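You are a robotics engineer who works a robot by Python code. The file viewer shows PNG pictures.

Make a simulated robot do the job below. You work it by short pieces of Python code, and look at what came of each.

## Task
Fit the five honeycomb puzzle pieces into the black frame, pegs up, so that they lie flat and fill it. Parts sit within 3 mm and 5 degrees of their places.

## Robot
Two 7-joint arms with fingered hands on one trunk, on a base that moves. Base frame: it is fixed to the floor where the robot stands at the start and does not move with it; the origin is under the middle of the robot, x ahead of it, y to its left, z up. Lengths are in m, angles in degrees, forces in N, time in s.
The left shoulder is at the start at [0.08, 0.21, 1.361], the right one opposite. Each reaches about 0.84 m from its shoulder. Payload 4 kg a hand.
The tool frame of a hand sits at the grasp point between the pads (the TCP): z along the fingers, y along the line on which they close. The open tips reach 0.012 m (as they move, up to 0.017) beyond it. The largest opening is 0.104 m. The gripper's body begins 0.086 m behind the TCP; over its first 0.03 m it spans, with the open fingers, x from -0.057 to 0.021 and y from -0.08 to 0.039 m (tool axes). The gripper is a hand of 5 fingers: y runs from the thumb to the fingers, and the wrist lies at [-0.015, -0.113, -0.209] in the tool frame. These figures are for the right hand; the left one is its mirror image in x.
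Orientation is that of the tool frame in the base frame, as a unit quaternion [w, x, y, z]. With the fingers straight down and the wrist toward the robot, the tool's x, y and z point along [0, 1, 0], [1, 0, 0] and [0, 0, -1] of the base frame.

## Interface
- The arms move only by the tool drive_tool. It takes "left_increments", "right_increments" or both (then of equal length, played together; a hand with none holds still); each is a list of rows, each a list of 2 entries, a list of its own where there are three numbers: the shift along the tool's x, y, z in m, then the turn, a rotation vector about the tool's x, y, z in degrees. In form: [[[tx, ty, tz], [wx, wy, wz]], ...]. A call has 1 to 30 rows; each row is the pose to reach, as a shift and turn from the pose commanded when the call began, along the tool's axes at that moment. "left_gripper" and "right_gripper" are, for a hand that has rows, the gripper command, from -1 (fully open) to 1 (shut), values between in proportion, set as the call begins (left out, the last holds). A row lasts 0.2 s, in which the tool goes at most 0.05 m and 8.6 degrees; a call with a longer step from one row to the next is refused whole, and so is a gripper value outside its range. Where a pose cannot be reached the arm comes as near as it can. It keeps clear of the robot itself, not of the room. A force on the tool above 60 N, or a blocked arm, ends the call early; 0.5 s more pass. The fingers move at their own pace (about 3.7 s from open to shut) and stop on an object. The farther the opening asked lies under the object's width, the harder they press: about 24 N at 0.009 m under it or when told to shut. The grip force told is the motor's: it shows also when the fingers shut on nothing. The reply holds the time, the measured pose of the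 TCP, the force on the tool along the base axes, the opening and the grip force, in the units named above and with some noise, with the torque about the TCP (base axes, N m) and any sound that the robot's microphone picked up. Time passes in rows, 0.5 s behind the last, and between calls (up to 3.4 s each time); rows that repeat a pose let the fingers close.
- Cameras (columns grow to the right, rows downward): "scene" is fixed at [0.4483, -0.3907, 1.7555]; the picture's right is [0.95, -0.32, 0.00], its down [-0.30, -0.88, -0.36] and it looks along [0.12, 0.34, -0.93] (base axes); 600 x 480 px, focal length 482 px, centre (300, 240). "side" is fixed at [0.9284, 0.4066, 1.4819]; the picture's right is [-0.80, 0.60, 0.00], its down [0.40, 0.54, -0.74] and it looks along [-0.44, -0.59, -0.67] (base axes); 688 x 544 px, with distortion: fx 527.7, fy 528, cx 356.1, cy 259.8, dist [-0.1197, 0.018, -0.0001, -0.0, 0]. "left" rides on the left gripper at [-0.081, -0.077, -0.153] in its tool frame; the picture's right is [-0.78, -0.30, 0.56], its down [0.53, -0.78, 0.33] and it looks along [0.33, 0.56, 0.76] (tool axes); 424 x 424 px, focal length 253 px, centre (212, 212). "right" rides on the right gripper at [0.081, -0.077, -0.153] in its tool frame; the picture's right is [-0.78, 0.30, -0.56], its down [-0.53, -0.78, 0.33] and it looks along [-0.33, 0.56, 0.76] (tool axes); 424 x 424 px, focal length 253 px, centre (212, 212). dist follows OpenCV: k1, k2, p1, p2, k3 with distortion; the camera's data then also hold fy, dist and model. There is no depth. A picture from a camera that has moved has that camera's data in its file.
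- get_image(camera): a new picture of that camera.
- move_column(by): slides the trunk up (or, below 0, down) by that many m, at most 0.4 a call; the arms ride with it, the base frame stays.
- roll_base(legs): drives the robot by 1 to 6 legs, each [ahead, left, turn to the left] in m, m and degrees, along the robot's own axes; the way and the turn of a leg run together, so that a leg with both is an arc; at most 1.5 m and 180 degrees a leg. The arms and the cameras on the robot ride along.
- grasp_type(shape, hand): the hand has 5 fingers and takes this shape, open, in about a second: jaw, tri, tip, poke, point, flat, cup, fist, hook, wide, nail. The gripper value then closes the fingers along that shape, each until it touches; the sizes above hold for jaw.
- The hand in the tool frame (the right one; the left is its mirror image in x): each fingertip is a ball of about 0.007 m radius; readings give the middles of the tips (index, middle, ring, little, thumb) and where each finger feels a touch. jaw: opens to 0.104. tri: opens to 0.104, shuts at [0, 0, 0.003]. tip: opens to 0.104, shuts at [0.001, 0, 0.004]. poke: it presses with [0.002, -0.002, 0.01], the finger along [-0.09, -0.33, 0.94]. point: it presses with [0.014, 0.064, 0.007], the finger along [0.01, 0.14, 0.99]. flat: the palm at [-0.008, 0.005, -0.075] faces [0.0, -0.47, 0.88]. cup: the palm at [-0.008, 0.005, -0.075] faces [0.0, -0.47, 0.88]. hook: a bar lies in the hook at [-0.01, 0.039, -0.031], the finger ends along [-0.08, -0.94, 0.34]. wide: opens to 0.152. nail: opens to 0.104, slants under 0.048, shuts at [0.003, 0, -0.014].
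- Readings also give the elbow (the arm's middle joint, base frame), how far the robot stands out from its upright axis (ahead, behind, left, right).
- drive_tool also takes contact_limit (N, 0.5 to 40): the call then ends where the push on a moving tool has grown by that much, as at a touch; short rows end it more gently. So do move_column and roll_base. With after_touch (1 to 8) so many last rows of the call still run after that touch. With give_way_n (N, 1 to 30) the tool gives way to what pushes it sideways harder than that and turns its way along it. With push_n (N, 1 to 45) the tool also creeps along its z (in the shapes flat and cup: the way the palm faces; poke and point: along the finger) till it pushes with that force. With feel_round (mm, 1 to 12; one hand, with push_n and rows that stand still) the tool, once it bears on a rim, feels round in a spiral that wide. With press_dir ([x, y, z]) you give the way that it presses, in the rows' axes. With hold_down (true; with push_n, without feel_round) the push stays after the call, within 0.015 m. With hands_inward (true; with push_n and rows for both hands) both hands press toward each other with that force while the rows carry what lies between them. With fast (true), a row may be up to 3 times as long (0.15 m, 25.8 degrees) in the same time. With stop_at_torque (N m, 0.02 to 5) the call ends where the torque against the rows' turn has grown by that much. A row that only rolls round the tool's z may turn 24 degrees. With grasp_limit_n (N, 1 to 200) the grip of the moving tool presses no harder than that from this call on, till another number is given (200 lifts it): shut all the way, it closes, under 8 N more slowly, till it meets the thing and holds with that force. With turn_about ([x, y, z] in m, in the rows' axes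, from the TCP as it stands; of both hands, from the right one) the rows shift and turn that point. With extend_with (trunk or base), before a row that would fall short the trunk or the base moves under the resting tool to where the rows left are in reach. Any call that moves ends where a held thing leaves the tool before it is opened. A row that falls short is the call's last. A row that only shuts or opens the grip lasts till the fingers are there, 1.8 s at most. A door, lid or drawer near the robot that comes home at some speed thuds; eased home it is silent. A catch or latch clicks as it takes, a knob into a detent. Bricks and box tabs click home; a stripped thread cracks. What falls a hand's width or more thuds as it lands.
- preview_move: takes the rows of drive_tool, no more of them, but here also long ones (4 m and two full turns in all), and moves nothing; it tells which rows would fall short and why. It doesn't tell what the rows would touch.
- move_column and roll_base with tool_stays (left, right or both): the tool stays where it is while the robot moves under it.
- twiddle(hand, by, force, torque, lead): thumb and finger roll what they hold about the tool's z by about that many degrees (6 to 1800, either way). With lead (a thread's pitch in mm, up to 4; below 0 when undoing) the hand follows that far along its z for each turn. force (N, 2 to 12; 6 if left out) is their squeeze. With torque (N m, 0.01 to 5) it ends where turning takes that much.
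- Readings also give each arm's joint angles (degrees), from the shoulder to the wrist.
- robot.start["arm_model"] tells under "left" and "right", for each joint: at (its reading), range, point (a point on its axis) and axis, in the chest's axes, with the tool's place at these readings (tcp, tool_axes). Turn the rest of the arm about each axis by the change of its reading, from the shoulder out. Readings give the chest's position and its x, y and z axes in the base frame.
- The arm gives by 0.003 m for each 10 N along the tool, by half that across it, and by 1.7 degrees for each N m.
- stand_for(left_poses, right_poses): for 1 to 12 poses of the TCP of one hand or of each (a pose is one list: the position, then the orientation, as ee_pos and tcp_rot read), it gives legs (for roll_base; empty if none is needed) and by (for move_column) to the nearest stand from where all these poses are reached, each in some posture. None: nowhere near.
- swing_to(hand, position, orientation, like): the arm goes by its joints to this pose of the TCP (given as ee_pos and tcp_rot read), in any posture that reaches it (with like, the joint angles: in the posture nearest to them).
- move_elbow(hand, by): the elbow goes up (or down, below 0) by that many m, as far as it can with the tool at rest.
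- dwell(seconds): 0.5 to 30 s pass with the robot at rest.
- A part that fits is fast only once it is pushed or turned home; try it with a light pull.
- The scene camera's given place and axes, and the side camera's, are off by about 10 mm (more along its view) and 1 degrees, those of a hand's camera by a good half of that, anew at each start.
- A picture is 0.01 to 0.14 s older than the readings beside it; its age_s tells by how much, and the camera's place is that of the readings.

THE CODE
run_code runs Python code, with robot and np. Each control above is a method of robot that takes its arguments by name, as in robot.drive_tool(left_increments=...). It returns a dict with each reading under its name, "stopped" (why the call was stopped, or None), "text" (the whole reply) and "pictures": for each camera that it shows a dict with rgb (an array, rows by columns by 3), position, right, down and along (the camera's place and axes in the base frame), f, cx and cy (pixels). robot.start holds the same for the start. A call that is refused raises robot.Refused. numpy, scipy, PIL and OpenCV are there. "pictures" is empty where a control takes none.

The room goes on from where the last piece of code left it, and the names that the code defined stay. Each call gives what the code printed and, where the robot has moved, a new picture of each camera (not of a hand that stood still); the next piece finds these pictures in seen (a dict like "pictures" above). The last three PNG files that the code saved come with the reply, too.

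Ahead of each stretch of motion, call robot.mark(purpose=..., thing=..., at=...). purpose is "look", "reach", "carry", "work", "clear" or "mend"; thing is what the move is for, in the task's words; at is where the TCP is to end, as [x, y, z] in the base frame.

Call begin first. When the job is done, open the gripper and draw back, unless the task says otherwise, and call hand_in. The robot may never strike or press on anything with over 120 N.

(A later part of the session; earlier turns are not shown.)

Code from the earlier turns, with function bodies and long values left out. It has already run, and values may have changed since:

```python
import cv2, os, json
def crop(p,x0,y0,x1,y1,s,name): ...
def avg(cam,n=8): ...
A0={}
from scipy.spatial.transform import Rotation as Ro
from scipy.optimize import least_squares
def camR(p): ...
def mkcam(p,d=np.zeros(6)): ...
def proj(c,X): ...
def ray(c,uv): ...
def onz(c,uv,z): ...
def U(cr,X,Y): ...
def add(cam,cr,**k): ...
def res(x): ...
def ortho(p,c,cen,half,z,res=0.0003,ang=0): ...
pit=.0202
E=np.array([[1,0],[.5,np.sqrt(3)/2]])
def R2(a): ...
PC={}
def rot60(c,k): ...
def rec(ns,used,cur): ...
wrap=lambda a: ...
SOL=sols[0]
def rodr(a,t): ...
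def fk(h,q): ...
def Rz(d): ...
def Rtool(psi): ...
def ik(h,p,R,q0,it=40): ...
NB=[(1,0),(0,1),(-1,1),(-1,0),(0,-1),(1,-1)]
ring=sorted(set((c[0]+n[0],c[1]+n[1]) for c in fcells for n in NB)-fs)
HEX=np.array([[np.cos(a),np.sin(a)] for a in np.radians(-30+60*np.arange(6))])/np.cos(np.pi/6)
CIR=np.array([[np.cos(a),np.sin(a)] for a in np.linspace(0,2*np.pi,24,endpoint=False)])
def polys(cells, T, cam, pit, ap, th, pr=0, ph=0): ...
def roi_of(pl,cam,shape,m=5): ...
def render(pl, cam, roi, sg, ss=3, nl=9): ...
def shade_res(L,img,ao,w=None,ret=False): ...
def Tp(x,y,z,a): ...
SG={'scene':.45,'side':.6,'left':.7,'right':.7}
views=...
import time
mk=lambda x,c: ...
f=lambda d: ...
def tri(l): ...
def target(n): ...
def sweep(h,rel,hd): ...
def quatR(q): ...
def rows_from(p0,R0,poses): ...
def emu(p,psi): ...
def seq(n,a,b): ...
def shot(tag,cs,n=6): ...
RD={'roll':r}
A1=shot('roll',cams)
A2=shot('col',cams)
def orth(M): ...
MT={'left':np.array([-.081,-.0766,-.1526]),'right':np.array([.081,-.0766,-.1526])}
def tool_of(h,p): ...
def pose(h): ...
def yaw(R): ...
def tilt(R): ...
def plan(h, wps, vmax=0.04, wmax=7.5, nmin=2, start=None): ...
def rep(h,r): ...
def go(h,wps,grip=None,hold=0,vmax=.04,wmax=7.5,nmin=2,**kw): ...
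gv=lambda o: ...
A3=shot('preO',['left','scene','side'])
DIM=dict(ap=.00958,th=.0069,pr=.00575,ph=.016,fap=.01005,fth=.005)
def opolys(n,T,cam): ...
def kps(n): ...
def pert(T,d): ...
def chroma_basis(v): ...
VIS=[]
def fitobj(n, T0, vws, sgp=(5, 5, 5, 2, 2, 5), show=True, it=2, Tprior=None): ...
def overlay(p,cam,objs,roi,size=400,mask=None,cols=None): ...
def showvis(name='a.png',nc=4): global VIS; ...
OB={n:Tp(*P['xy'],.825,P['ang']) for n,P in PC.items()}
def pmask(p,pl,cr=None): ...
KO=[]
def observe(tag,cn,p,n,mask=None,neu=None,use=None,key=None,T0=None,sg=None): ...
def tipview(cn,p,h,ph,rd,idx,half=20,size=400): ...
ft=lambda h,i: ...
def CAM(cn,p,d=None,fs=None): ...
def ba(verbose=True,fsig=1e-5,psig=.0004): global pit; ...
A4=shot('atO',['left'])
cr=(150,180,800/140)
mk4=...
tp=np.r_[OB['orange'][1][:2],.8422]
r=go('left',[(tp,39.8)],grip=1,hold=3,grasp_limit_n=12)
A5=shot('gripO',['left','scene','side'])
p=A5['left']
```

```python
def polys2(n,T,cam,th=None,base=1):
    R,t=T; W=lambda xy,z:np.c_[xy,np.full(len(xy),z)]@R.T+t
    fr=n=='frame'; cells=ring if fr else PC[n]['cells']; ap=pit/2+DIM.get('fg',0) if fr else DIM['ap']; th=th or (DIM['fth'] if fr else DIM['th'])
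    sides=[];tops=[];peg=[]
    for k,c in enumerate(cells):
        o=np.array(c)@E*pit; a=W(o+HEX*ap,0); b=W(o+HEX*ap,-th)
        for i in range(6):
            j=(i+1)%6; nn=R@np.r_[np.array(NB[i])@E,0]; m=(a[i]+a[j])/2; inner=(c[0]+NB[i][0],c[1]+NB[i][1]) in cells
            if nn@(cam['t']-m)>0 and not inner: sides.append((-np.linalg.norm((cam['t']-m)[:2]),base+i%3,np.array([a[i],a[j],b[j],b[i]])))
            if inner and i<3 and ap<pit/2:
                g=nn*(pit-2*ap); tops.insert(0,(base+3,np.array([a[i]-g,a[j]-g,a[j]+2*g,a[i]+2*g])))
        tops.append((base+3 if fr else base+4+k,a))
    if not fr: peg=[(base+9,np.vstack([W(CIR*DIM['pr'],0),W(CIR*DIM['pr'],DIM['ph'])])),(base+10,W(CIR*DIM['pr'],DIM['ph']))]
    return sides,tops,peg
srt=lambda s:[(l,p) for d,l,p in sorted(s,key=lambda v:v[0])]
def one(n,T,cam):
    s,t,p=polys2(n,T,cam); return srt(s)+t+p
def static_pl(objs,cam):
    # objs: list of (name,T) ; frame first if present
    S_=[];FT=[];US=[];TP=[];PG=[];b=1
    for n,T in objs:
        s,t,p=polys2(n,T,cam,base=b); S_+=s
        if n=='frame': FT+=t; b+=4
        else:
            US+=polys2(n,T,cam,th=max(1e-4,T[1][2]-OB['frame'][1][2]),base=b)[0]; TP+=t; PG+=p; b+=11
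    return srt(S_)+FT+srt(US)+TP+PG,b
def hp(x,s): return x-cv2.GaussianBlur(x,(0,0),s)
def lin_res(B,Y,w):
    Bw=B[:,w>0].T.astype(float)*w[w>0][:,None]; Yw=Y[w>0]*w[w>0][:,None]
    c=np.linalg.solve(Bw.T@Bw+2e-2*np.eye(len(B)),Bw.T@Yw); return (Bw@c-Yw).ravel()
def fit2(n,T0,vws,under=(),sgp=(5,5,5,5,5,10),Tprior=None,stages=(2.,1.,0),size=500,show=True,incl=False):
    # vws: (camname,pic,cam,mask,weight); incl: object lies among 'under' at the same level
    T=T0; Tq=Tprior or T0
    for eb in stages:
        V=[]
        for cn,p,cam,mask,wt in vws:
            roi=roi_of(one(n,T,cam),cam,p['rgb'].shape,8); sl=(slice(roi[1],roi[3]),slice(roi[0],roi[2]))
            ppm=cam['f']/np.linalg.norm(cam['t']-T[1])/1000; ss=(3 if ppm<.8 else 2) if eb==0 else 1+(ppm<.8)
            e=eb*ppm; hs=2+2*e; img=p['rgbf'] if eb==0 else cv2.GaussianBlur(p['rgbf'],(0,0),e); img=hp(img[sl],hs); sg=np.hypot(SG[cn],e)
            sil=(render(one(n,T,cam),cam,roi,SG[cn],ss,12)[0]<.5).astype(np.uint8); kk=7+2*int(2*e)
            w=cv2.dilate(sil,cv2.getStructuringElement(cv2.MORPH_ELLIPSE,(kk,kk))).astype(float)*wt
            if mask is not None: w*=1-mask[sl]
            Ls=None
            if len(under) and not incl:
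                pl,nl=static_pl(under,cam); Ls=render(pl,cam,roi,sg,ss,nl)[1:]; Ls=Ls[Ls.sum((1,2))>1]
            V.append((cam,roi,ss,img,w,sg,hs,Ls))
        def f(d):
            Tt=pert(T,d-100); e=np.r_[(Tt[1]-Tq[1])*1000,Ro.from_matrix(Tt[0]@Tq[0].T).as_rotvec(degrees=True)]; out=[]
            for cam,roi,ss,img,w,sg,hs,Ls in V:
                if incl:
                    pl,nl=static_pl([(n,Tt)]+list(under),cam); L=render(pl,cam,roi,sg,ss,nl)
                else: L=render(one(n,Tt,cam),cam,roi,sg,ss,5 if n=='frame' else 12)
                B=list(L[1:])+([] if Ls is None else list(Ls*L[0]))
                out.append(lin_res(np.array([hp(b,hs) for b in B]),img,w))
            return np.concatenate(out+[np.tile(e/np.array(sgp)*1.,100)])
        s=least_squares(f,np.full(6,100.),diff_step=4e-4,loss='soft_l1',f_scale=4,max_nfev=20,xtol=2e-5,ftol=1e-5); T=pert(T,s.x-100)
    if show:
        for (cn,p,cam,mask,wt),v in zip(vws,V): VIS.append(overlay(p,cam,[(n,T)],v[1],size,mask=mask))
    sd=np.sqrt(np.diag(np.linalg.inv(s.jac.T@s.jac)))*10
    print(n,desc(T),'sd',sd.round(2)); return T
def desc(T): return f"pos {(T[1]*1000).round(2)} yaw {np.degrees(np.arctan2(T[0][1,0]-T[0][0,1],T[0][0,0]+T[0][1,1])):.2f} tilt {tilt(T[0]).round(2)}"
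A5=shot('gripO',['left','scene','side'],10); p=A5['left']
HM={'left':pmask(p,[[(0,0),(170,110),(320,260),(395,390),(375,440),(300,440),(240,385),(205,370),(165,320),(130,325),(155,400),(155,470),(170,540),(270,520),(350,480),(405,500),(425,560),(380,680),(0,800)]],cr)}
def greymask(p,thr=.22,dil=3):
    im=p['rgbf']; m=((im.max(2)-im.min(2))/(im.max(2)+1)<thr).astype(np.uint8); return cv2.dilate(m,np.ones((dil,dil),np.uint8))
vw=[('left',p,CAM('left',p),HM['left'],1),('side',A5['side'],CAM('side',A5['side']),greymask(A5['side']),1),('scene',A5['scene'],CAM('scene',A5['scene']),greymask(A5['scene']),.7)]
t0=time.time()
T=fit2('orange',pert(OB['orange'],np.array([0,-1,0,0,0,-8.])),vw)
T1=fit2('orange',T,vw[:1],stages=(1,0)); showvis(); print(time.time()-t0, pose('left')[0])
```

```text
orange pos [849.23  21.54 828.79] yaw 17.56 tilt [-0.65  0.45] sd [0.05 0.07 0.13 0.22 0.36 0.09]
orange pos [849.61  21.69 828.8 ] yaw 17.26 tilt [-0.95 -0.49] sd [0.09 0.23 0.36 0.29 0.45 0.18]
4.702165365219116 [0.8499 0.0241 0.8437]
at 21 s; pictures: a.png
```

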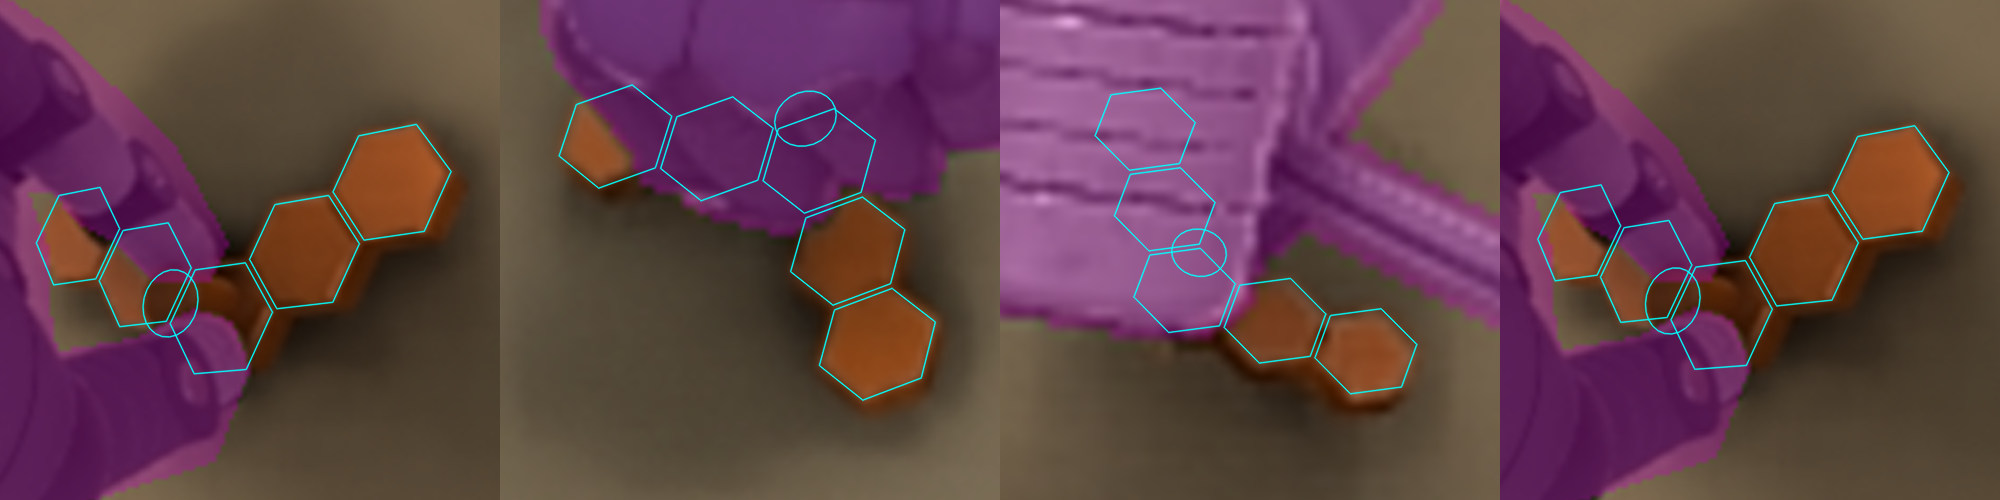

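```python
def oyaw(T): return np.degrees(np.arctan2(T[0][1,0]-T[0][0,1],T[0][0,0]+T[0][1,1]))
def goal(n,F=None,dz=0):
    F=F or OB['frame']; k,o,_=SOL[n]
    return (F[0]@Rz(60*k),F[1]+F[0]@np.r_[np.array(o)@E*pit,DIM['th']-DIM['fth']+dz])
def hand_for(T,Tg,hp_,near,level=True):
    p,R=hp_; dR=Tg[0]@T[0].T if level else Rz(oyaw(Tg)-oyaw(T))
    Rn=dR@R; pn=Tg[1]+dR@(p-T[1]); return pn,near+wrap(yaw(Rn)-near),Rn
hp0=pose('left'); pn,yn,Rn=hand_for(T,goal('orange',dz=.015),hp0,-88,False); print(pn,yn)
robot.mark(purpose='carry',thing='orange puzzle piece',at=(pn-[0,0,.015]).tolist())
p0=hp0[0]
r=go('left',[(p0+[0,0,.025],39),((p0+pn)/2+[0,0,.04],(40+yn)/2),(pn+[0,0,.012],yn+3),(pn,yn)],vmax=.025,hold=1)
A6=shot('hovO',['left','scene','side'],10)
for c in ['left','scene','side']:
    cam=CAM(c,A6[c]); VIS.append(overlay(A6[c],cam,[('frame',OB['frame']),('orange',goal('orange',dz=.015))],roi_of(one('frame',OB['frame'],cam),cam,A6[c]['rgb'].shape),660,cols=[(255,255,0),(0,255,255)]))
showvis()
```

```text
[0.669  0.0713 0.8622] -86.68289248835896
25 rows
t 28.3 stop None | pos [0.6674 0.07   0.8636] yaw -86.54 tilt [-0.12 -0.19] F [0.5, 0.4, 0.3] open 0.0065 grip 12.0
  tips [-0.0011, 0.0077, 0.0046] [0.0, -0.0132, 0.002] q [8.1, 7.6, 6.3, 94.2, 36.6, -97.1, -79.7]
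   left_touch [[-0.0006, 0.004, 0.0043], None, None, None, [-0.0004, -0.007, 0.0033]]
   left joints allow a turn about the tool's z of [160.0, -160.0]
at 29 s; pictures: scene, left, side, a.png
```

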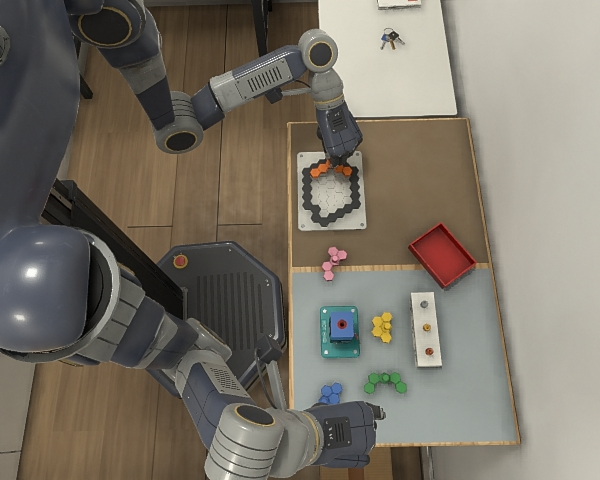

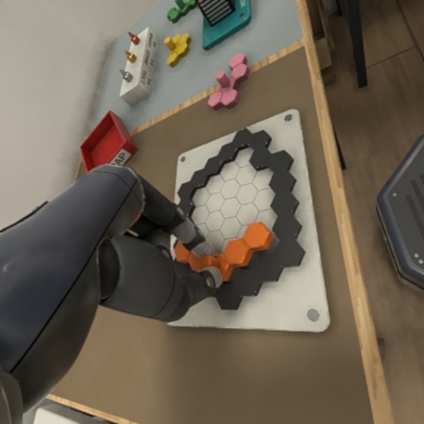

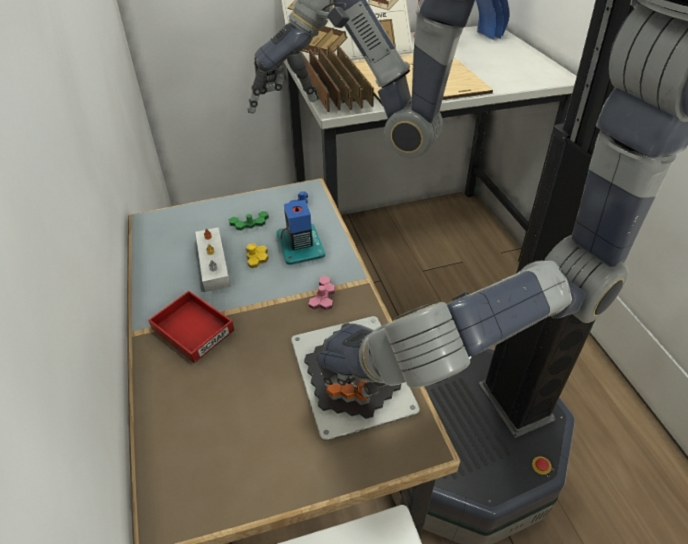

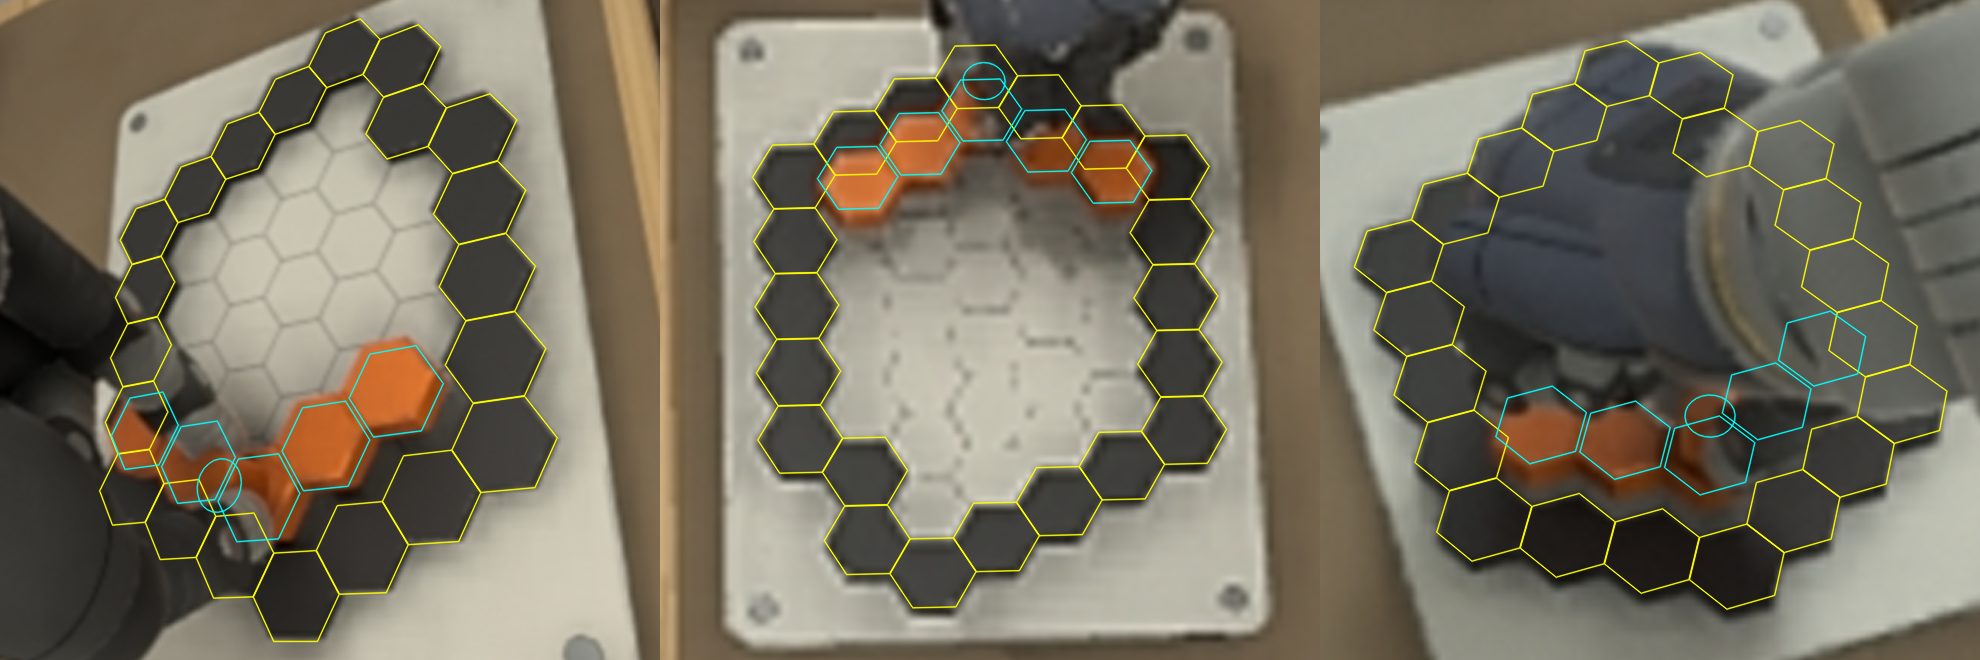

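```python
A6=shot('hovO',['left','scene','side'],10); p=A6['left']; print(pose('left')[0])
def silmask(p,cam,objs,dil=9):
    m=np.zeros(p['rgb'].shape[:2],np.uint8)
    for n,T in objs:
        for l,q in one(n,T,cam): cv2.fillConvexPoly(m,cv2.convexHull(np.int32(np.round(proj(cam,q)))),1)
    return cv2.dilate(m,cv2.getStructuringElement(cv2.MORPH_ELLIPSE,(dil,dil)))
HM['left']|=pmask(p,[[(0,225),(100,158),(135,162),(160,185),(151,200),(151,320),(100,320),(30,424),(0,424)]])
def observe2(tag,cn,p,n,mask=None,key=None,T0=None,sg=None,under=(),incl=False,stages=(1,0),show=True):
    cam=CAM(cn,p); T=fit2(n,T0 or OB[key or n],[(cn,p,cam,mask,1)],under=under,incl=incl,stages=stages,sgp=(3,3,3,.7,.7,3),show=show)
    K=kps(n); uv=proj(cam,K@T[0].T+T[1]); H,W=p['rgb'].shape[:2]
    ok=(uv[:,0]>2)&(uv[:,0]<W-3)&(uv[:,1]>2)&(uv[:,1]<H-3)
    if mask is not None: ok&=np.array([o and not mask[int(round(v)),int(round(u))] for (u,v),o in zip(uv,ok)])
    s=np.full(len(K),sg or (.2 if n=='frame' else .15))
    if n!='frame': s[-1]*=2.5
    KO[:]=[o for o in KO if (o['tag'],o['cn'],o['n'])!=(tag,cn,key or n)]
    KO.append(dict(tag=tag,cn=cn,p=p,n=key or n,K=K[ok]/pit,uv=uv[ok],s=s[ok])); return T
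cam=CAM('left',p); mF=HM['left']|silmask(p,cam,[('orange',goal('orange',dz=.015))],15)
TF=observe2('hovO','left',p,'frame',mask=mF)
m3=pmask(A3['left'],[[(440,700),(500,665),(570,675),(605,740),(605,810),(440,900)]],(130,170,6))
def fitdims(n,T,cn,p,mask,keys):
    cam=CAM(cn,p); roi=roi_of(one(n,T,cam),cam,p['rgb'].shape,8); sl=(slice(roi[1],roi[3]),slice(roi[0],roi[2])); img=hp(p['rgbf'][sl],2)
    w=cv2.dilate((render(one(n,T,cam),cam,roi,.7,2,12)[0]<.5).astype(np.uint8),np.ones((7,7),np.uint8))*(1.-(mask[sl] if mask is not None else 0)); D0=dict(DIM)
    def f(d):
        d=d-100
        for k,v in zip(keys,d[7:]): DIM[k]=D0.get(k,0)+v/1000
        L=render(one(n,pert(T,d[:6]),cam),cam,roi,SG[cn]+d[6]/5,3,12 if n!='frame' else 5)
        return np.r_[lin_res(np.array([hp(b,2) for b in L[1:]]),img,w),np.tile(d[3:5]*3,100)]
    s=least_squares(f,np.full(7+len(keys),100.),diff_step=4e-4,loss='soft_l1',f_scale=4,max_nfev=20); d=s.x-100
    print(n,cn,d[:6].round(2),'sg',SG[cn]+d[6]/5,{k:round(D0.get(k,0)*1000+v,2) for k,v in zip(keys,d[7:])}); DIM.clear(); DIM.update(D0)
fitdims('frame',OB['frame'],'left',p,mF,['fg','fth'])
fitdims('frame',OB['frame'],'side',A0['side'],None,['fg','fth'])
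fitdims('frame',OB['frame'],'scene',A0['scene'],None,['fg','fth'])
fitdims('orange',OB['orange'],'left',A3['left'],m3,['ap','th','pr','ph'])
fitdims('orange',OB['orange'],'side',A0['side'],None,['ap','th','pr','ph'])
fitdims('yellow',OB['yellow'],'left',p,None,['ap','th','pr','ph'])
fitdims('pink',OB['pink'],'left',p,None,['ap','th','pr','ph'])
for n in ['yellow','green','blue']: fitdims(n,OB[n],'right',A2['right'],None,['ap','th','pr','ph'])
VIS=[]
crop(p,160,190,300,310,8,'a.png'); crop(A6['scene'],300,145,365,195,14,'b.png'); crop(A6['side'],315,360,385,415,14,'c.png')
```

```text
[0.6665 0.0698 0.863 ]
frame pos [647.64  15.37 830.  ] yaw 10.92 tilt [0.42 0.33] sd [0.01 0.02 0.04 0.03 0.03 0.02]
frame left [-0.42 -1.3  -0.26 -0.25  0.45 -0.11] sg 0.6027990124409001 {'fg': np.float64(-0.09), 'fth': np.float64(5.18)}
frame side [ 0.06  0.08  0.42 -0.14 -0.09  0.  ] sg 0.47769263819300245 {'fg': np.float64(-0.09), 'fth': np.float64(5.69)}
Traceback (most recent call last):
  File "code23", line 33, in <module>
    fitdims('frame',OB['frame'],'scene',A0['scene'],None,['fg','fth'])
    ~~~~~~~^^^^^^^^^^^^^^^^^^^^^^^^^^^^^^^^^^^^^^^^^^^^^^^^^^^^^^^^^^^
  File "code23", line 29, in fitdims
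    s=least_squares(f,np.full(7+len(keys),100.),diff_step=4e-4,loss='soft_l1',f_scale=4,max_nfev=20); d=s.x-100
  File "code23", line 27, in f
    L=render(one(n,pert(T,d[:6]),cam),cam,roi,SG[cn]+d[6]/5,3,12 if n!='frame' else 5)
  File "code7", line 40, in render
    return np.array([cv2.resize(cv2.GaussianBlur(x,(0,0),sg*ss),(x1-x0,y1-y0),interpolation=cv2.INTER_AREA) for x in L])
                                ~~~~~~~~~~~~~~~~^^^^^^^^^^^^^^^
cv2.error: OpenCV(4.12.0) /io/opencv/modules/imgproc/src/smooth.dispatch.cpp:293: error: (-215:Assertion failed) ksize.width > 0 && ksize.width % 2 == 1 && ksize.height > 0 && ksize.height % 2 == 1 in function 'createGaussianKernels'
at 31 s; pictures: none, as the robot has not moved
```

```python
DIM.clear(); DIM.update({k:v*pit/.0202 for k,v in dict(ap=.00958,th=.0069,pr=.00575,ph=.016,fap=.01005,fth=.005).items()}); DIM['fth']=.0052
SG.update(scene=.3,side=.5,left=.6,right=.6)
fitdims('orange',OB['orange'],'left',A3['left'],m3,['ap','th','pr','ph'])
fitdims('orange',OB['orange'],'side',A0['side'],None,['ap','th','pr','ph'])
fitdims('yellow',OB['yellow'],'left',p,None,['ap','th','pr','ph'])
fitdims('pink',OB['pink'],'left',p,None,['ap','th','pr','ph'])
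for n in ['yellow','green','blue']: fitdims(n,OB[n],'right',A2['right'],None,['ap','th','pr','ph'])
VIS=[]
crop(p,160,190,300,310,8,'a.png'); crop(A6['scene'],300,145,365,195,14,'b.png'); crop(A6['side'],315,360,385,415,14,'c.png')
```

```text
orange left [ 0.1   1.14 -0.31  0.19 -0.85 -0.33] sg 0.8963394849369848 {'ap': np.float64(9.7), 'th': np.float64(7.57), 'pr': np.float64(5.85), 'ph': np.float64(16.39)}
orange side [ 0.19  1.04  1.68 -0.07 -0.03 -0.13] sg 0.7811328065433429 {'ap': np.float64(9.57), 'th': np.float64(7.39), 'pr': np.float64(5.84), 'ph': np.float64(15.89)}
yellow left [-0.93  0.36  0.97 -0.75 -0.15  0.25] sg 0.7924317289296083 {'ap': np.float64(9.74), 'th': np.float64(7.18), 'pr': np.float64(5.55), 'ph': np.float64(16.07)}
pink left [-0.85  2.49  2.8  -0.27  0.05 -0.26] sg 0.8201861786954566 {'ap': np.float64(9.64), 'th': np.float64(7.69), 'pr': np.float64(5.59), 'ph': np.float64(15.69)}
yellow right [ 0.87 -0.25 -2.93  0.71 -0.22  0.3 ] sg 0.7177476439941245 {'ap': np.float64(9.81), 'th': np.float64(6.52), 'pr': np.float64(5.68), 'ph': np.float64(16.54)}
green right [ 0.18 -0.72 -1.71 -0.08 -0.28 -0.11] sg 0.5725447572916863 {'ap': np.float64(9.6), 'th': np.float64(7.27), 'pr': np.float64(5.74), 'ph': np.float64(14.78)}
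blue right [-0.34 -0.34 -0.44  0.36 -0.24 -0.02] sg 0.6594274049772991 {'ap': np.float64(9.46), 'th': np.float64(7.69), 'pr': np.float64(5.36), 'ph': np.float64(14.0)}
at 31 s; pictures: a.png, b.png, c.png
```

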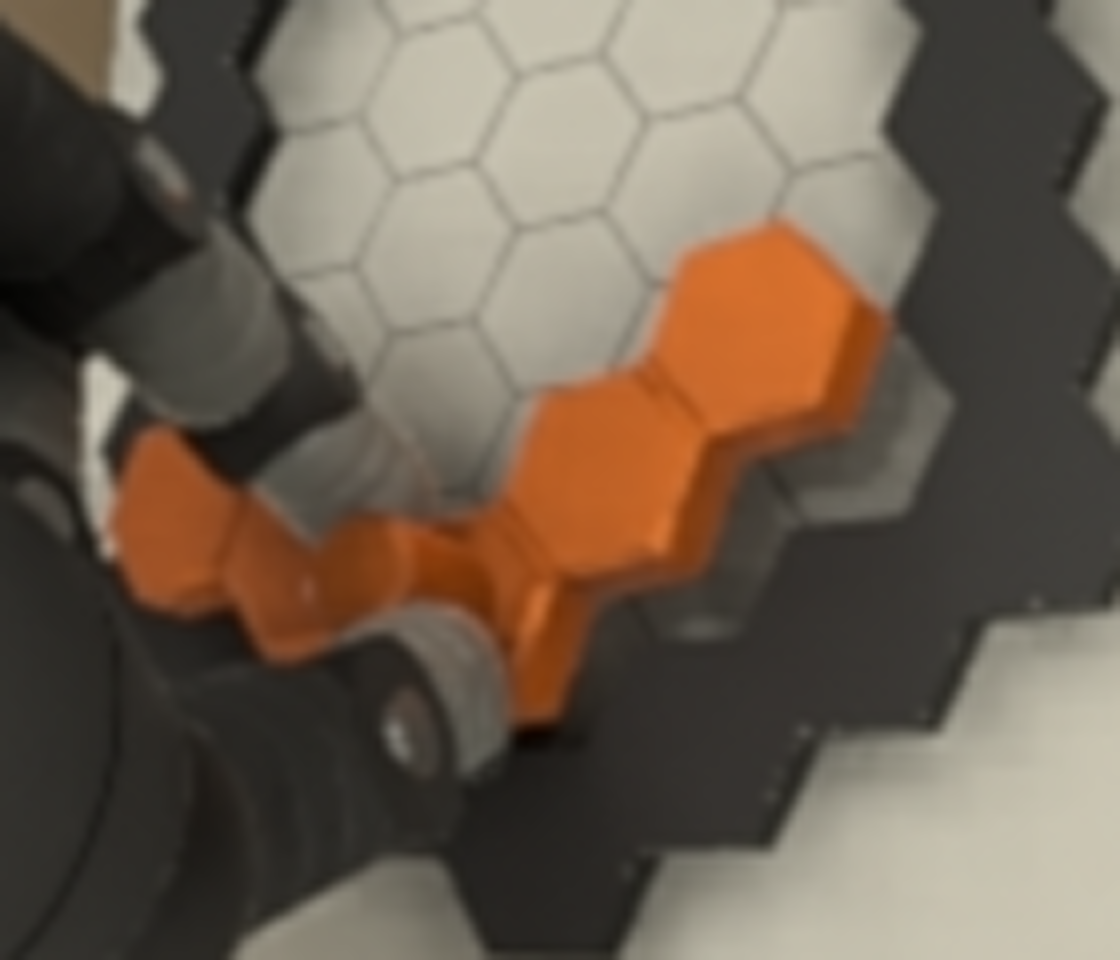

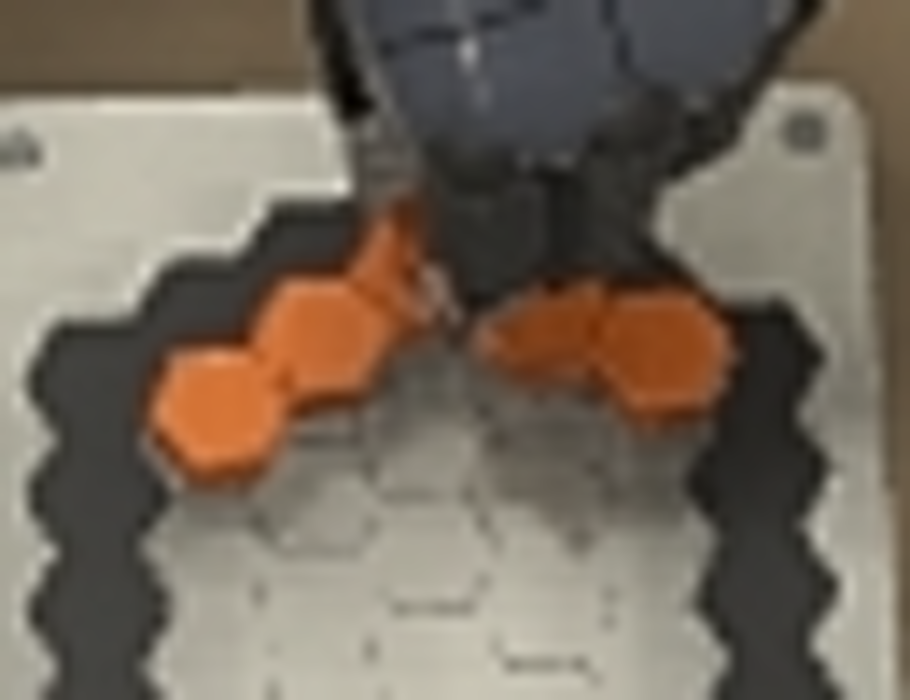

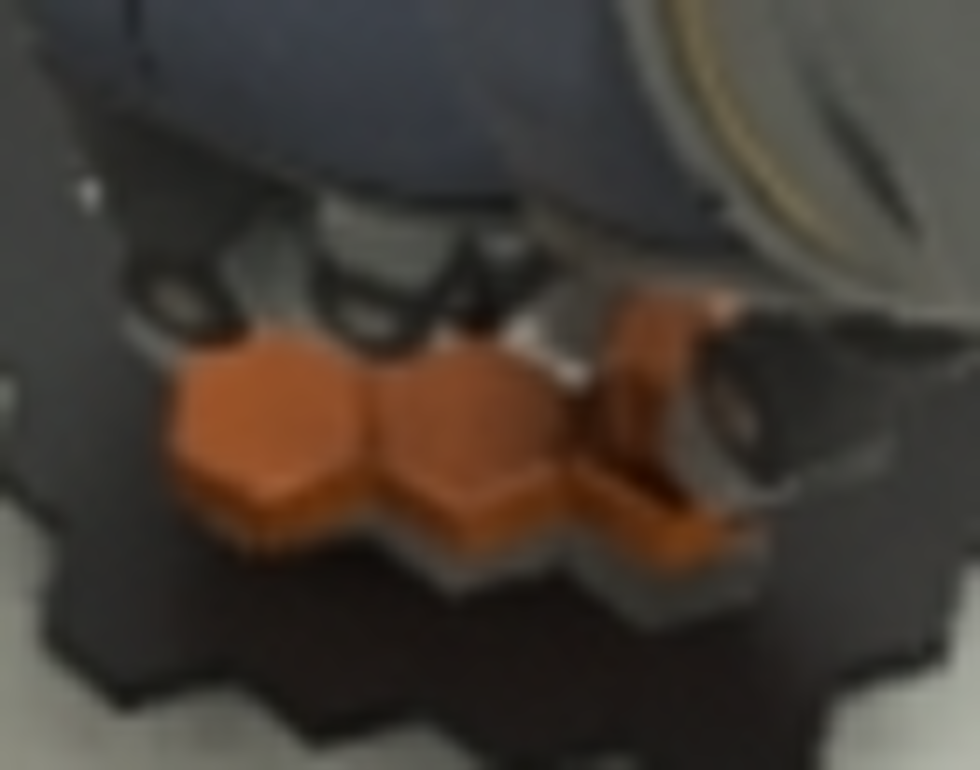

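```python
DIM.update(ap=.00962,th=.0074,pr=.0057,ph=.016,fg=-.00009,fth=.0053); SG.update(scene=.4,side=.6,left=.7,right=.65)
import io,contextlib
quiet=lambda:contextlib.redirect_stdout(io.StringIO())
with quiet():
    observe2('preO','left',A3['left'],'orange',mask=m3); observe2('atO','left',A4['left'],'orange',mask=mk4,sg=.3)
    for n in ['pink','yellow']: observe2('hovO','left',p,n,sg=.25)
    for n,vs in views.items():
        for c in vs: observe2('start',c,A0[c],n,sg=.25 if n=='pink' else None,stages=(0,))
    for tag,A in [('roll',A1),('col',A2)]:
        for n in ['yellow','green','blue']: observe2(tag,'right',A['right'],n,stages=(0,))
VIS=[]; ba()
def regcam(cn,p,mask=None,under=()):
    cam=CAM(cn,p); TF=fit2('frame',OB['frame'],[(cn,p,cam,mask,1)],under=under,incl=len(under)>0,stages=(1,0),sgp=(2,2,2,.1,.1,1),show=cn in MT)
    F=OB['frame']; dR=F[0]@TF[0].T; cam['R']=dR@cam['R']; cam['t']=F[1]+dR@(cam['t']-TF[1]); return cam
RC={c:regcam(c,A0[c]) for c in ['scene','side']}
```

```text
cost 63.6 pit, z [ 19.8993 828.4509 830.705  832.705 ] [0.0264 0.5852 0.5875 3.057 ] f% [-0. -0. -0.  0.]
scene [ -2.   -2.2 -20.2] [-0.86 -0.63  1.33] [2.1 1.9 1.1]
side [ 3.1 -1.5 13.1] [-0.3  -0.22  0.12] [1.3 0.8 0.8]
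left [ 2.4 -1.2 -0.8] [0.11 0.78 0.14] [0.5 0.4 0.5]
right [-1.5 -4.7  5. ] [-0.44 -0.35  0.11] [0.6 0.8 0.8]
blue [ 478.75 -381.54  828.45] -5.33 [0.61 0.53]
frame [647.42  16.67 830.7 ] 11.01 [0.28 0.29]
green [ 601.38 -380.99  828.45] -18.76 [0.58 0.49]
orange [848.87  23.74 828.45] 18.58 [0.31 0.33]
pink [ 597.73 -131.32  828.45] 18.15 [0.36 0.34]
yellow [ 642.92 -293.58  828.45] 5.32 [0.49 0.41]

tips [[0.3, 0.6], [-0.6, -0.5], [-0.8, -3.1], [0.5, 2.7], [-0.1, -2.4], [0.3, -0.5], [0.3, -0.1], [-0.1, 0.5], [-0.6, -0.2]]
{('atO', 'left'): [-0.4, 0.1, -0.0], ('col', 'right'): [0.1, -0.3, -0.3], ('hovO', 'left'): [0.0, 0.3, -0.1], ('preO', 'left'): [0.5, 0.3, 0.1], ('roll', 'right'): [-0.1, 0.1, 0.3], ('start', 'left'): [0.2, -0.5, -0.1], ('start', 'right'): [-0.1, 0.1, -0.2]}
frame pos [647.41  16.39 830.89] yaw 10.98 tilt [-0.06 -0.12] sd [0.08 0.17 0.39 0.07 0.07 0.03]
frame pos [647.8   17.14 831.6 ] yaw 11.01 tilt [-0.03  0.07] sd [0.06 0.09 0.15 0.03 0.04 0.02]
at 31 s; pictures: none, as the robot has not moved
```

```python
camL=regcam('left',p,mF)
mL=pmask(p,[[(0,0),(150,100),(350,330),(450,480),(430,525),(350,525),(310,560),(245,505),(170,435),(120,420),(100,440),(110,570),(170,640),(260,690),(330,650),(400,595),(470,595),(520,660),(520,770),(400,900),(0,960)]],(160,190,8))
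mS=pmask(A6['scene'],[[(320,0),(820,0),(690,200),(700,280),(590,295),(520,305),(470,350),(430,330),(400,220),(350,260)]],(300,145,14))
mD=pmask(A6['side'],[[(0,0),(980,0),(980,420),(800,530),(700,520),(650,450),(670,330),(620,310),(570,370),(500,335),(400,365),(300,325),(160,365),(90,280)]],(315,360,14))
vw=[('left',p,camL,mL,1),('scene',A6['scene'],RC['scene'],mS,1),('side',A6['side'],RC['side'],mD,1)]
und=[('frame',OB['frame'])]
T=fit2('orange',pert(goal('orange',dz=.015),np.array([-2,-1,0,0,0,0.])),vw,under=und)
T1=fit2('orange',T,vw[:1],under=und,stages=(0,),show=False); T2=fit2('orange',T,vw[1:],under=und,stages=(0,),show=False)
print('goal',desc(goal('orange'))); showvis()
```

```text
frame pos [647.24  16.21 830.95] yaw 10.96 tilt [0.14 0.13] sd [0.01 0.02 0.04 0.03 0.03 0.02]
orange pos [666.16  72.48 847.91] yaw -101.72 tilt [-0.37 -3.12] sd [0.05 0.05 0.11 0.32 0.15 0.08]
orange pos [666.62  71.85 846.59] yaw -101.05 tilt [-1.23 -3.08] sd [0.12 0.14 0.31 0.37 0.26 0.13]
orange pos [666.19  72.44 847.27] yaw -102.61 tilt [-0.46 -3.37] sd [0.11 0.11 0.22 0.84 0.52 0.23]
goal pos [666.85  73.11 832.8 ] yaw -108.99 tilt [0. 0.]
at 31 s; pictures: a.png
```

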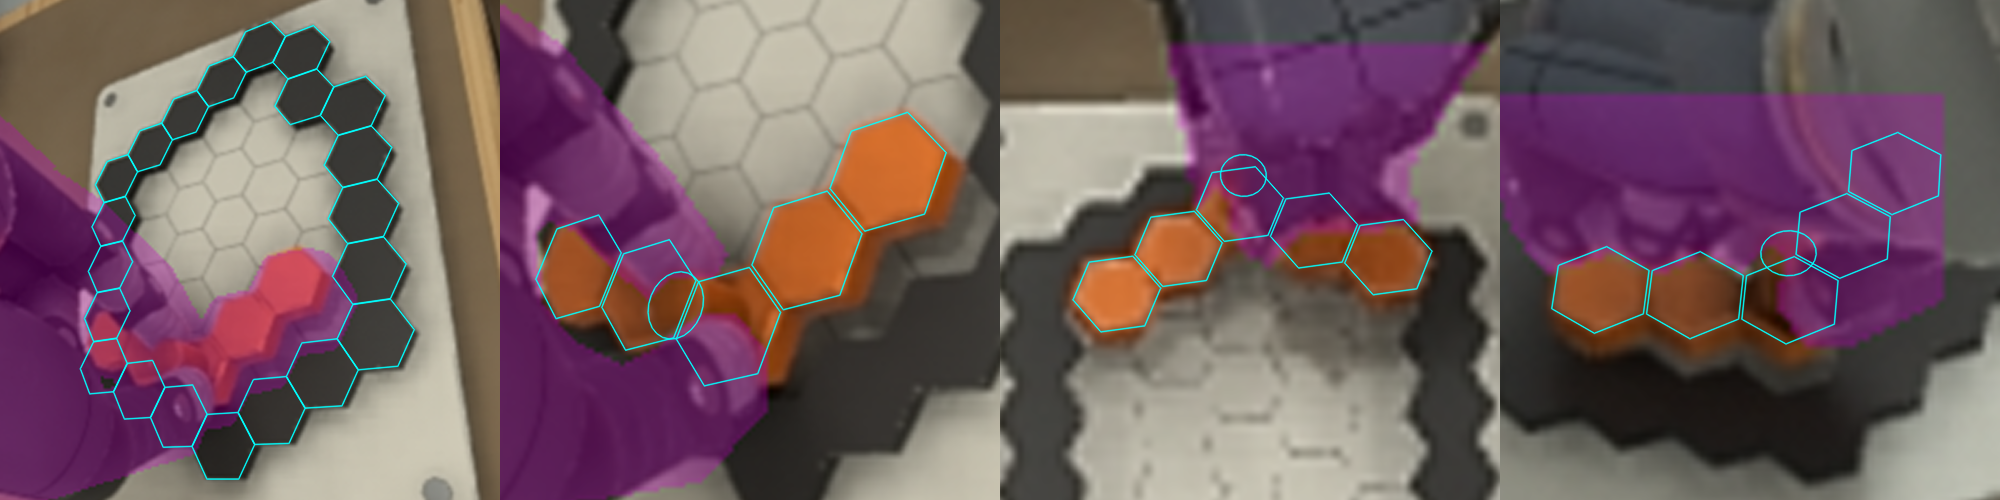

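```python
def rel(T,hp_): return (hp_[1].T@T[0],hp_[1].T@(T[1]-hp_[0]))
def ab(G,hp_): return (hp_[1]@G[0],hp_[0]+hp_[1]@G[1])
hp0=tool_of('left',p); G=rel(T,hp0)
pn,yn,Rn=hand_for(T,goal('orange',dz=.0075),hp0,-90); print(pn,yn)
robot.mark(purpose='carry',thing='orange puzzle piece',at=(pn-[0,0,.0075]).tolist())
r=go('left',[(pn,yn,Rn)],vmax=.004,wmax=3)
```

```text
[0.6671 0.0712 0.8556] -93.6688494662929
4 rows
t 32.2 stop None | pos [0.6668 0.0717 0.8541] yaw -93.72 tilt [-0.98 -2.97] F [0.0, -0.7, 1.3] open 0.0055 grip 11.6
  tips [-0.0011, 0.0077, 0.0046] [-0.0001, -0.0133, 0.0023] q [9.8, 10.3, 6.9, 88.5, 39.4, -100.8, -88.1]
   left_touch [[-0.0011, 0.0035, 0.0043], None, None, None, [-0.0007, -0.008, 0.0022]]
   left joints allow a turn about the tool's z of [140.0, -170.0]
at 32 s; pictures: scene, left, side
```

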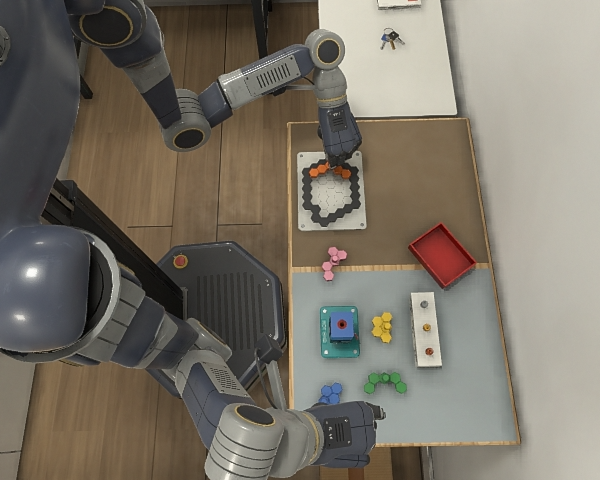

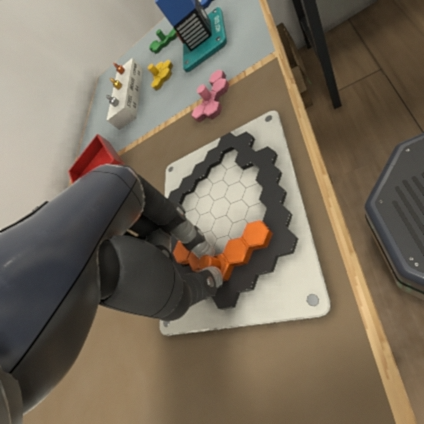

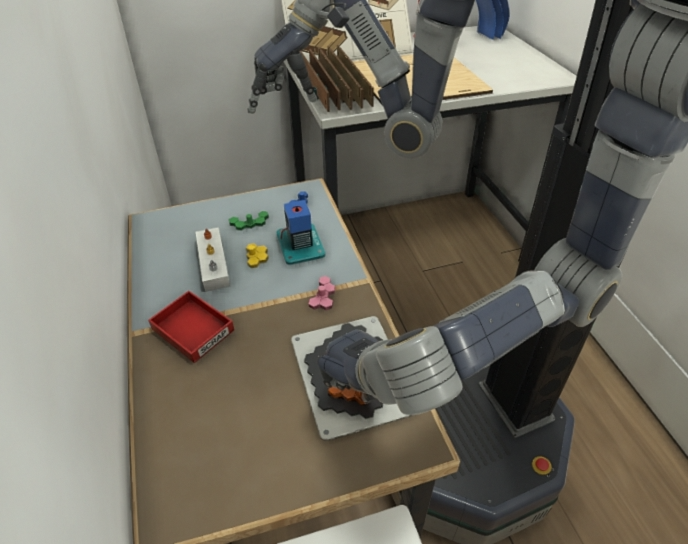

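```python
def colmask(p,n):
    im=p['rgbf']; hsv=cv2.cvtColor((im/255).astype(np.float32),cv2.COLOR_RGB2HSV); H,Sa=hsv[...,0],hsv[...,1]
    h0,dh,s0={'orange':(20,14,.5),'green':(122,30,.3),'yellow':(46,10,.55),'blue':(218,22,.3),'pink':(345,22,.2)}[n]
    return ((np.abs(wrap(H-h0))<dh)&(Sa>s0)).astype(np.uint8)
def occmask(p,cam,n,T,er=3,dil=7):
    # parts of the predicted silhouette that do not show the piece's colour
    sil=cv2.erode(silmask(p,cam,[(n,T)],1),np.ones((er,er),np.uint8)); m=sil&(1-cv2.dilate(colmask(p,n),cv2.getStructuringElement(cv2.MORPH_CROSS,(3,3))))
    return cv2.dilate(m,cv2.getStructuringElement(cv2.MORPH_ELLIPSE,(dil,dil)))
PLACED={}
def measure(h,n,G,tag,fixed=('scene','side'),hm=None,A=None,stages=(1.,0)):
    global AL,VW
    A=A or shot(tag,[h,*fixed],10); AL=A; p=A[h]; hp0=tool_of(h,p); T0=ab(G,hp0); print('hand',hp0[0],'%.2f'%yaw(hp0[1]),'pred',desc(T0))
    und=[('frame',OB['frame'])]+list(PLACED.items())
    cam=regcam(h,p,HM[h]|silmask(p,CAM(h,p),[(n,T0)],13),under=und[1:])
    vw=[(h,p,cam,HM[h] if hm is None else hm,1)]
    T1=fit2(n,T0,vw,under=und,stages=stages,show=False,sgp=(1,1,.7,2,2,5))
    for c in fixed: vw.append((c,A[c],RC[c],occmask(A[c],RC[c],n,T1),1))
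    T=fit2(n,T1,vw,under=und,stages=(.7,0)); VW=vw
    if len(fixed)>1: fit2(n,T,vw[1:],under=und,stages=(0,),show=False)
    g=goal(n); K=kps(n)[:5]; e=(K@T[0].T+T[1]-K@g[0].T-g[1])*1000
    print('goal',desc(g)); print('cell errors mm',e.round(2).tolist(),'mean',e.mean(0).round(2)); showvis()
    return T,rel(T,hp0),hp0
T,G,hp0=measure('left','orange',G,'lowO',hm=mL)
```

```text
hand [0.667  0.0716 0.8542] -93.67 pred pos [666.75  73.6  838.92] yaw -109.00 tilt [ 0.08 -0.37]
frame pos [647.5   16.12 829.53] yaw 10.98 tilt [ 0.14 -0.08] sd [0.01 0.03 0.04 0.02 0.03 0.02]
orange pos [666.34  74.51 840.52] yaw -111.25 tilt [-0.3  -0.25] sd [0.1  0.16 0.3  0.35 0.26 0.16]
orange pos [666.65  73.79 839.95] yaw -112.23 tilt [-0.06  1.46] sd [0.05 0.05 0.11 0.31 0.18 0.09]
orange pos [667.25  74.01 839.29] yaw -113.37 tilt [-1.77 -0.69] sd [0.13 0.14 0.28 0.68 0.75 0.31]
goal pos [666.85  73.11 832.8 ] yaw -108.99 tilt [0. 0.]
cell errors mm [[-0.2, 0.67, 7.15], [-1.94, -0.74, 7.98], [-1.07, -0.04, 7.56], [-0.38, 1.78, 7.2], [-0.57, 2.89, 7.25]] mean [-0.83  0.91  7.43]
at 34 s; pictures: a.png
```

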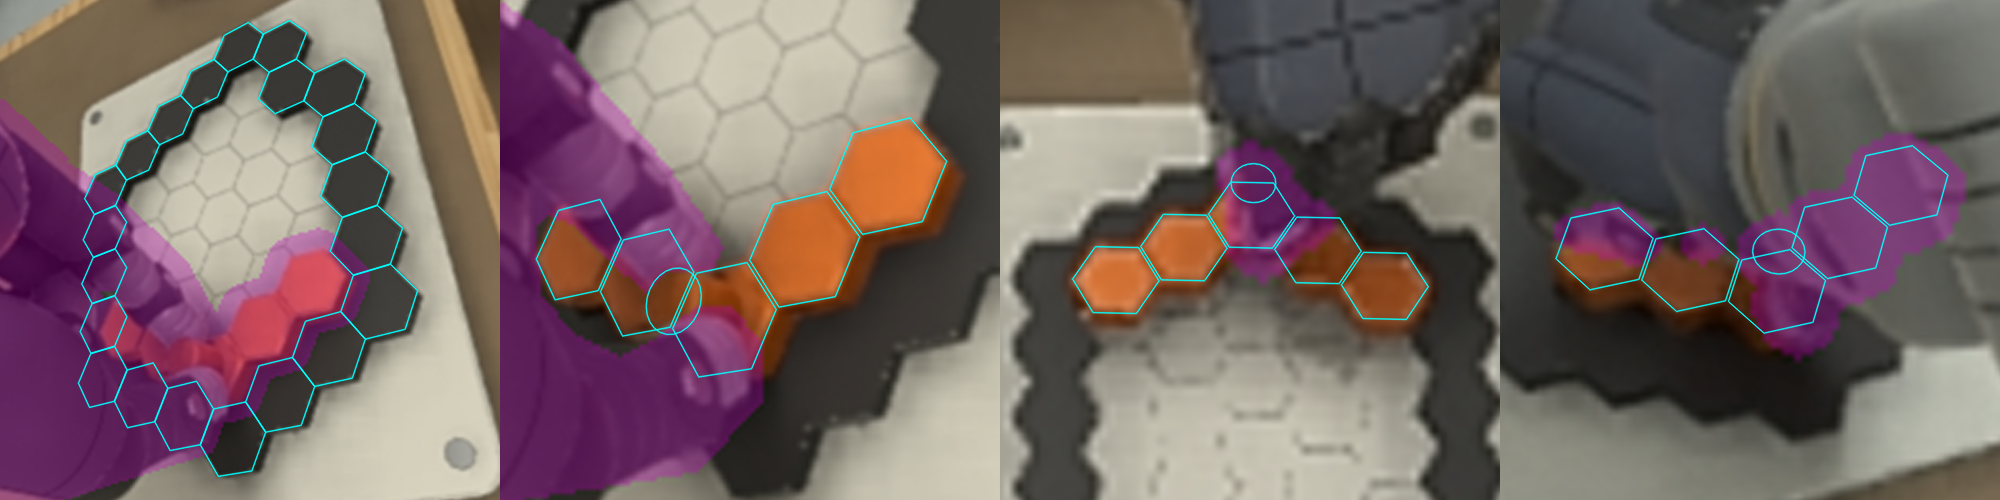

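```python
und=[('frame',OB['frame'])]; cam0=VW[0][2]; pL=AL['left']
for i in range(3):
    r=robot.dwell(seconds=.5); q,_=avg('left',6)
    print(r['time_s'],r['left_opening'],r['left_finger_force'],r['left_fingertips'][0],r['left_fingertips'][4],r.get('left_touch'),r.get('left_mean force'),tool_of('left',q)[0])
    fit2('orange',T,[('left',q,cam0,mL,1)],under=und,stages=(.7,0),sgp=(1,1,.3,2,2,5))
showvis()
```

```text
36.2 0.0066 12.1 [-0.0011, 0.0077, 0.0046] [-0.0003, -0.0137, 0.0024] [[-0.001, 0.0043, 0.0047], None, None, None, [-0.0003, -0.0064, 0.0026]] [-0.17, 0.06, -0.07] [0.667  0.0716 0.8542]
orange pos [666.48  73.79 840.13] yaw -111.22 tilt [-1.05  0.06] sd [0.08 0.13 0.22 0.32 0.26 0.14]
38.3 0.0066 12.1 [-0.0011, 0.0077, 0.0046] [-0.0003, -0.0137, 0.0024] [[-0.0004, 0.0032, 0.0035], None, None, None, [-0.0007, -0.0071, 0.003]] [0.27, 0.28, -0.1] [0.667  0.0716 0.8542]
orange pos [666.41  73.88 840.3 ] yaw -111.33 tilt [-0.86  0.19] sd [0.08 0.13 0.22 0.32 0.26 0.13]
40.5 0.0069 12.0 [-0.0011, 0.0077, 0.0046] [-0.0007, -0.0124, 0.0022] [[-0.0001, 0.0046, 0.0042], None, None, None, [-0.0011, -0.0071, 0.0032]] [0.21, -0.35, -0.82] [0.667  0.0716 0.8542]
orange pos [666.06  74.1  840.26] yaw -109.03 tilt [-0.81 -0.59] sd [0.08 0.11 0.19 0.29 0.25 0.14]
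at 41 s; pictures: scene, side, a.png
```

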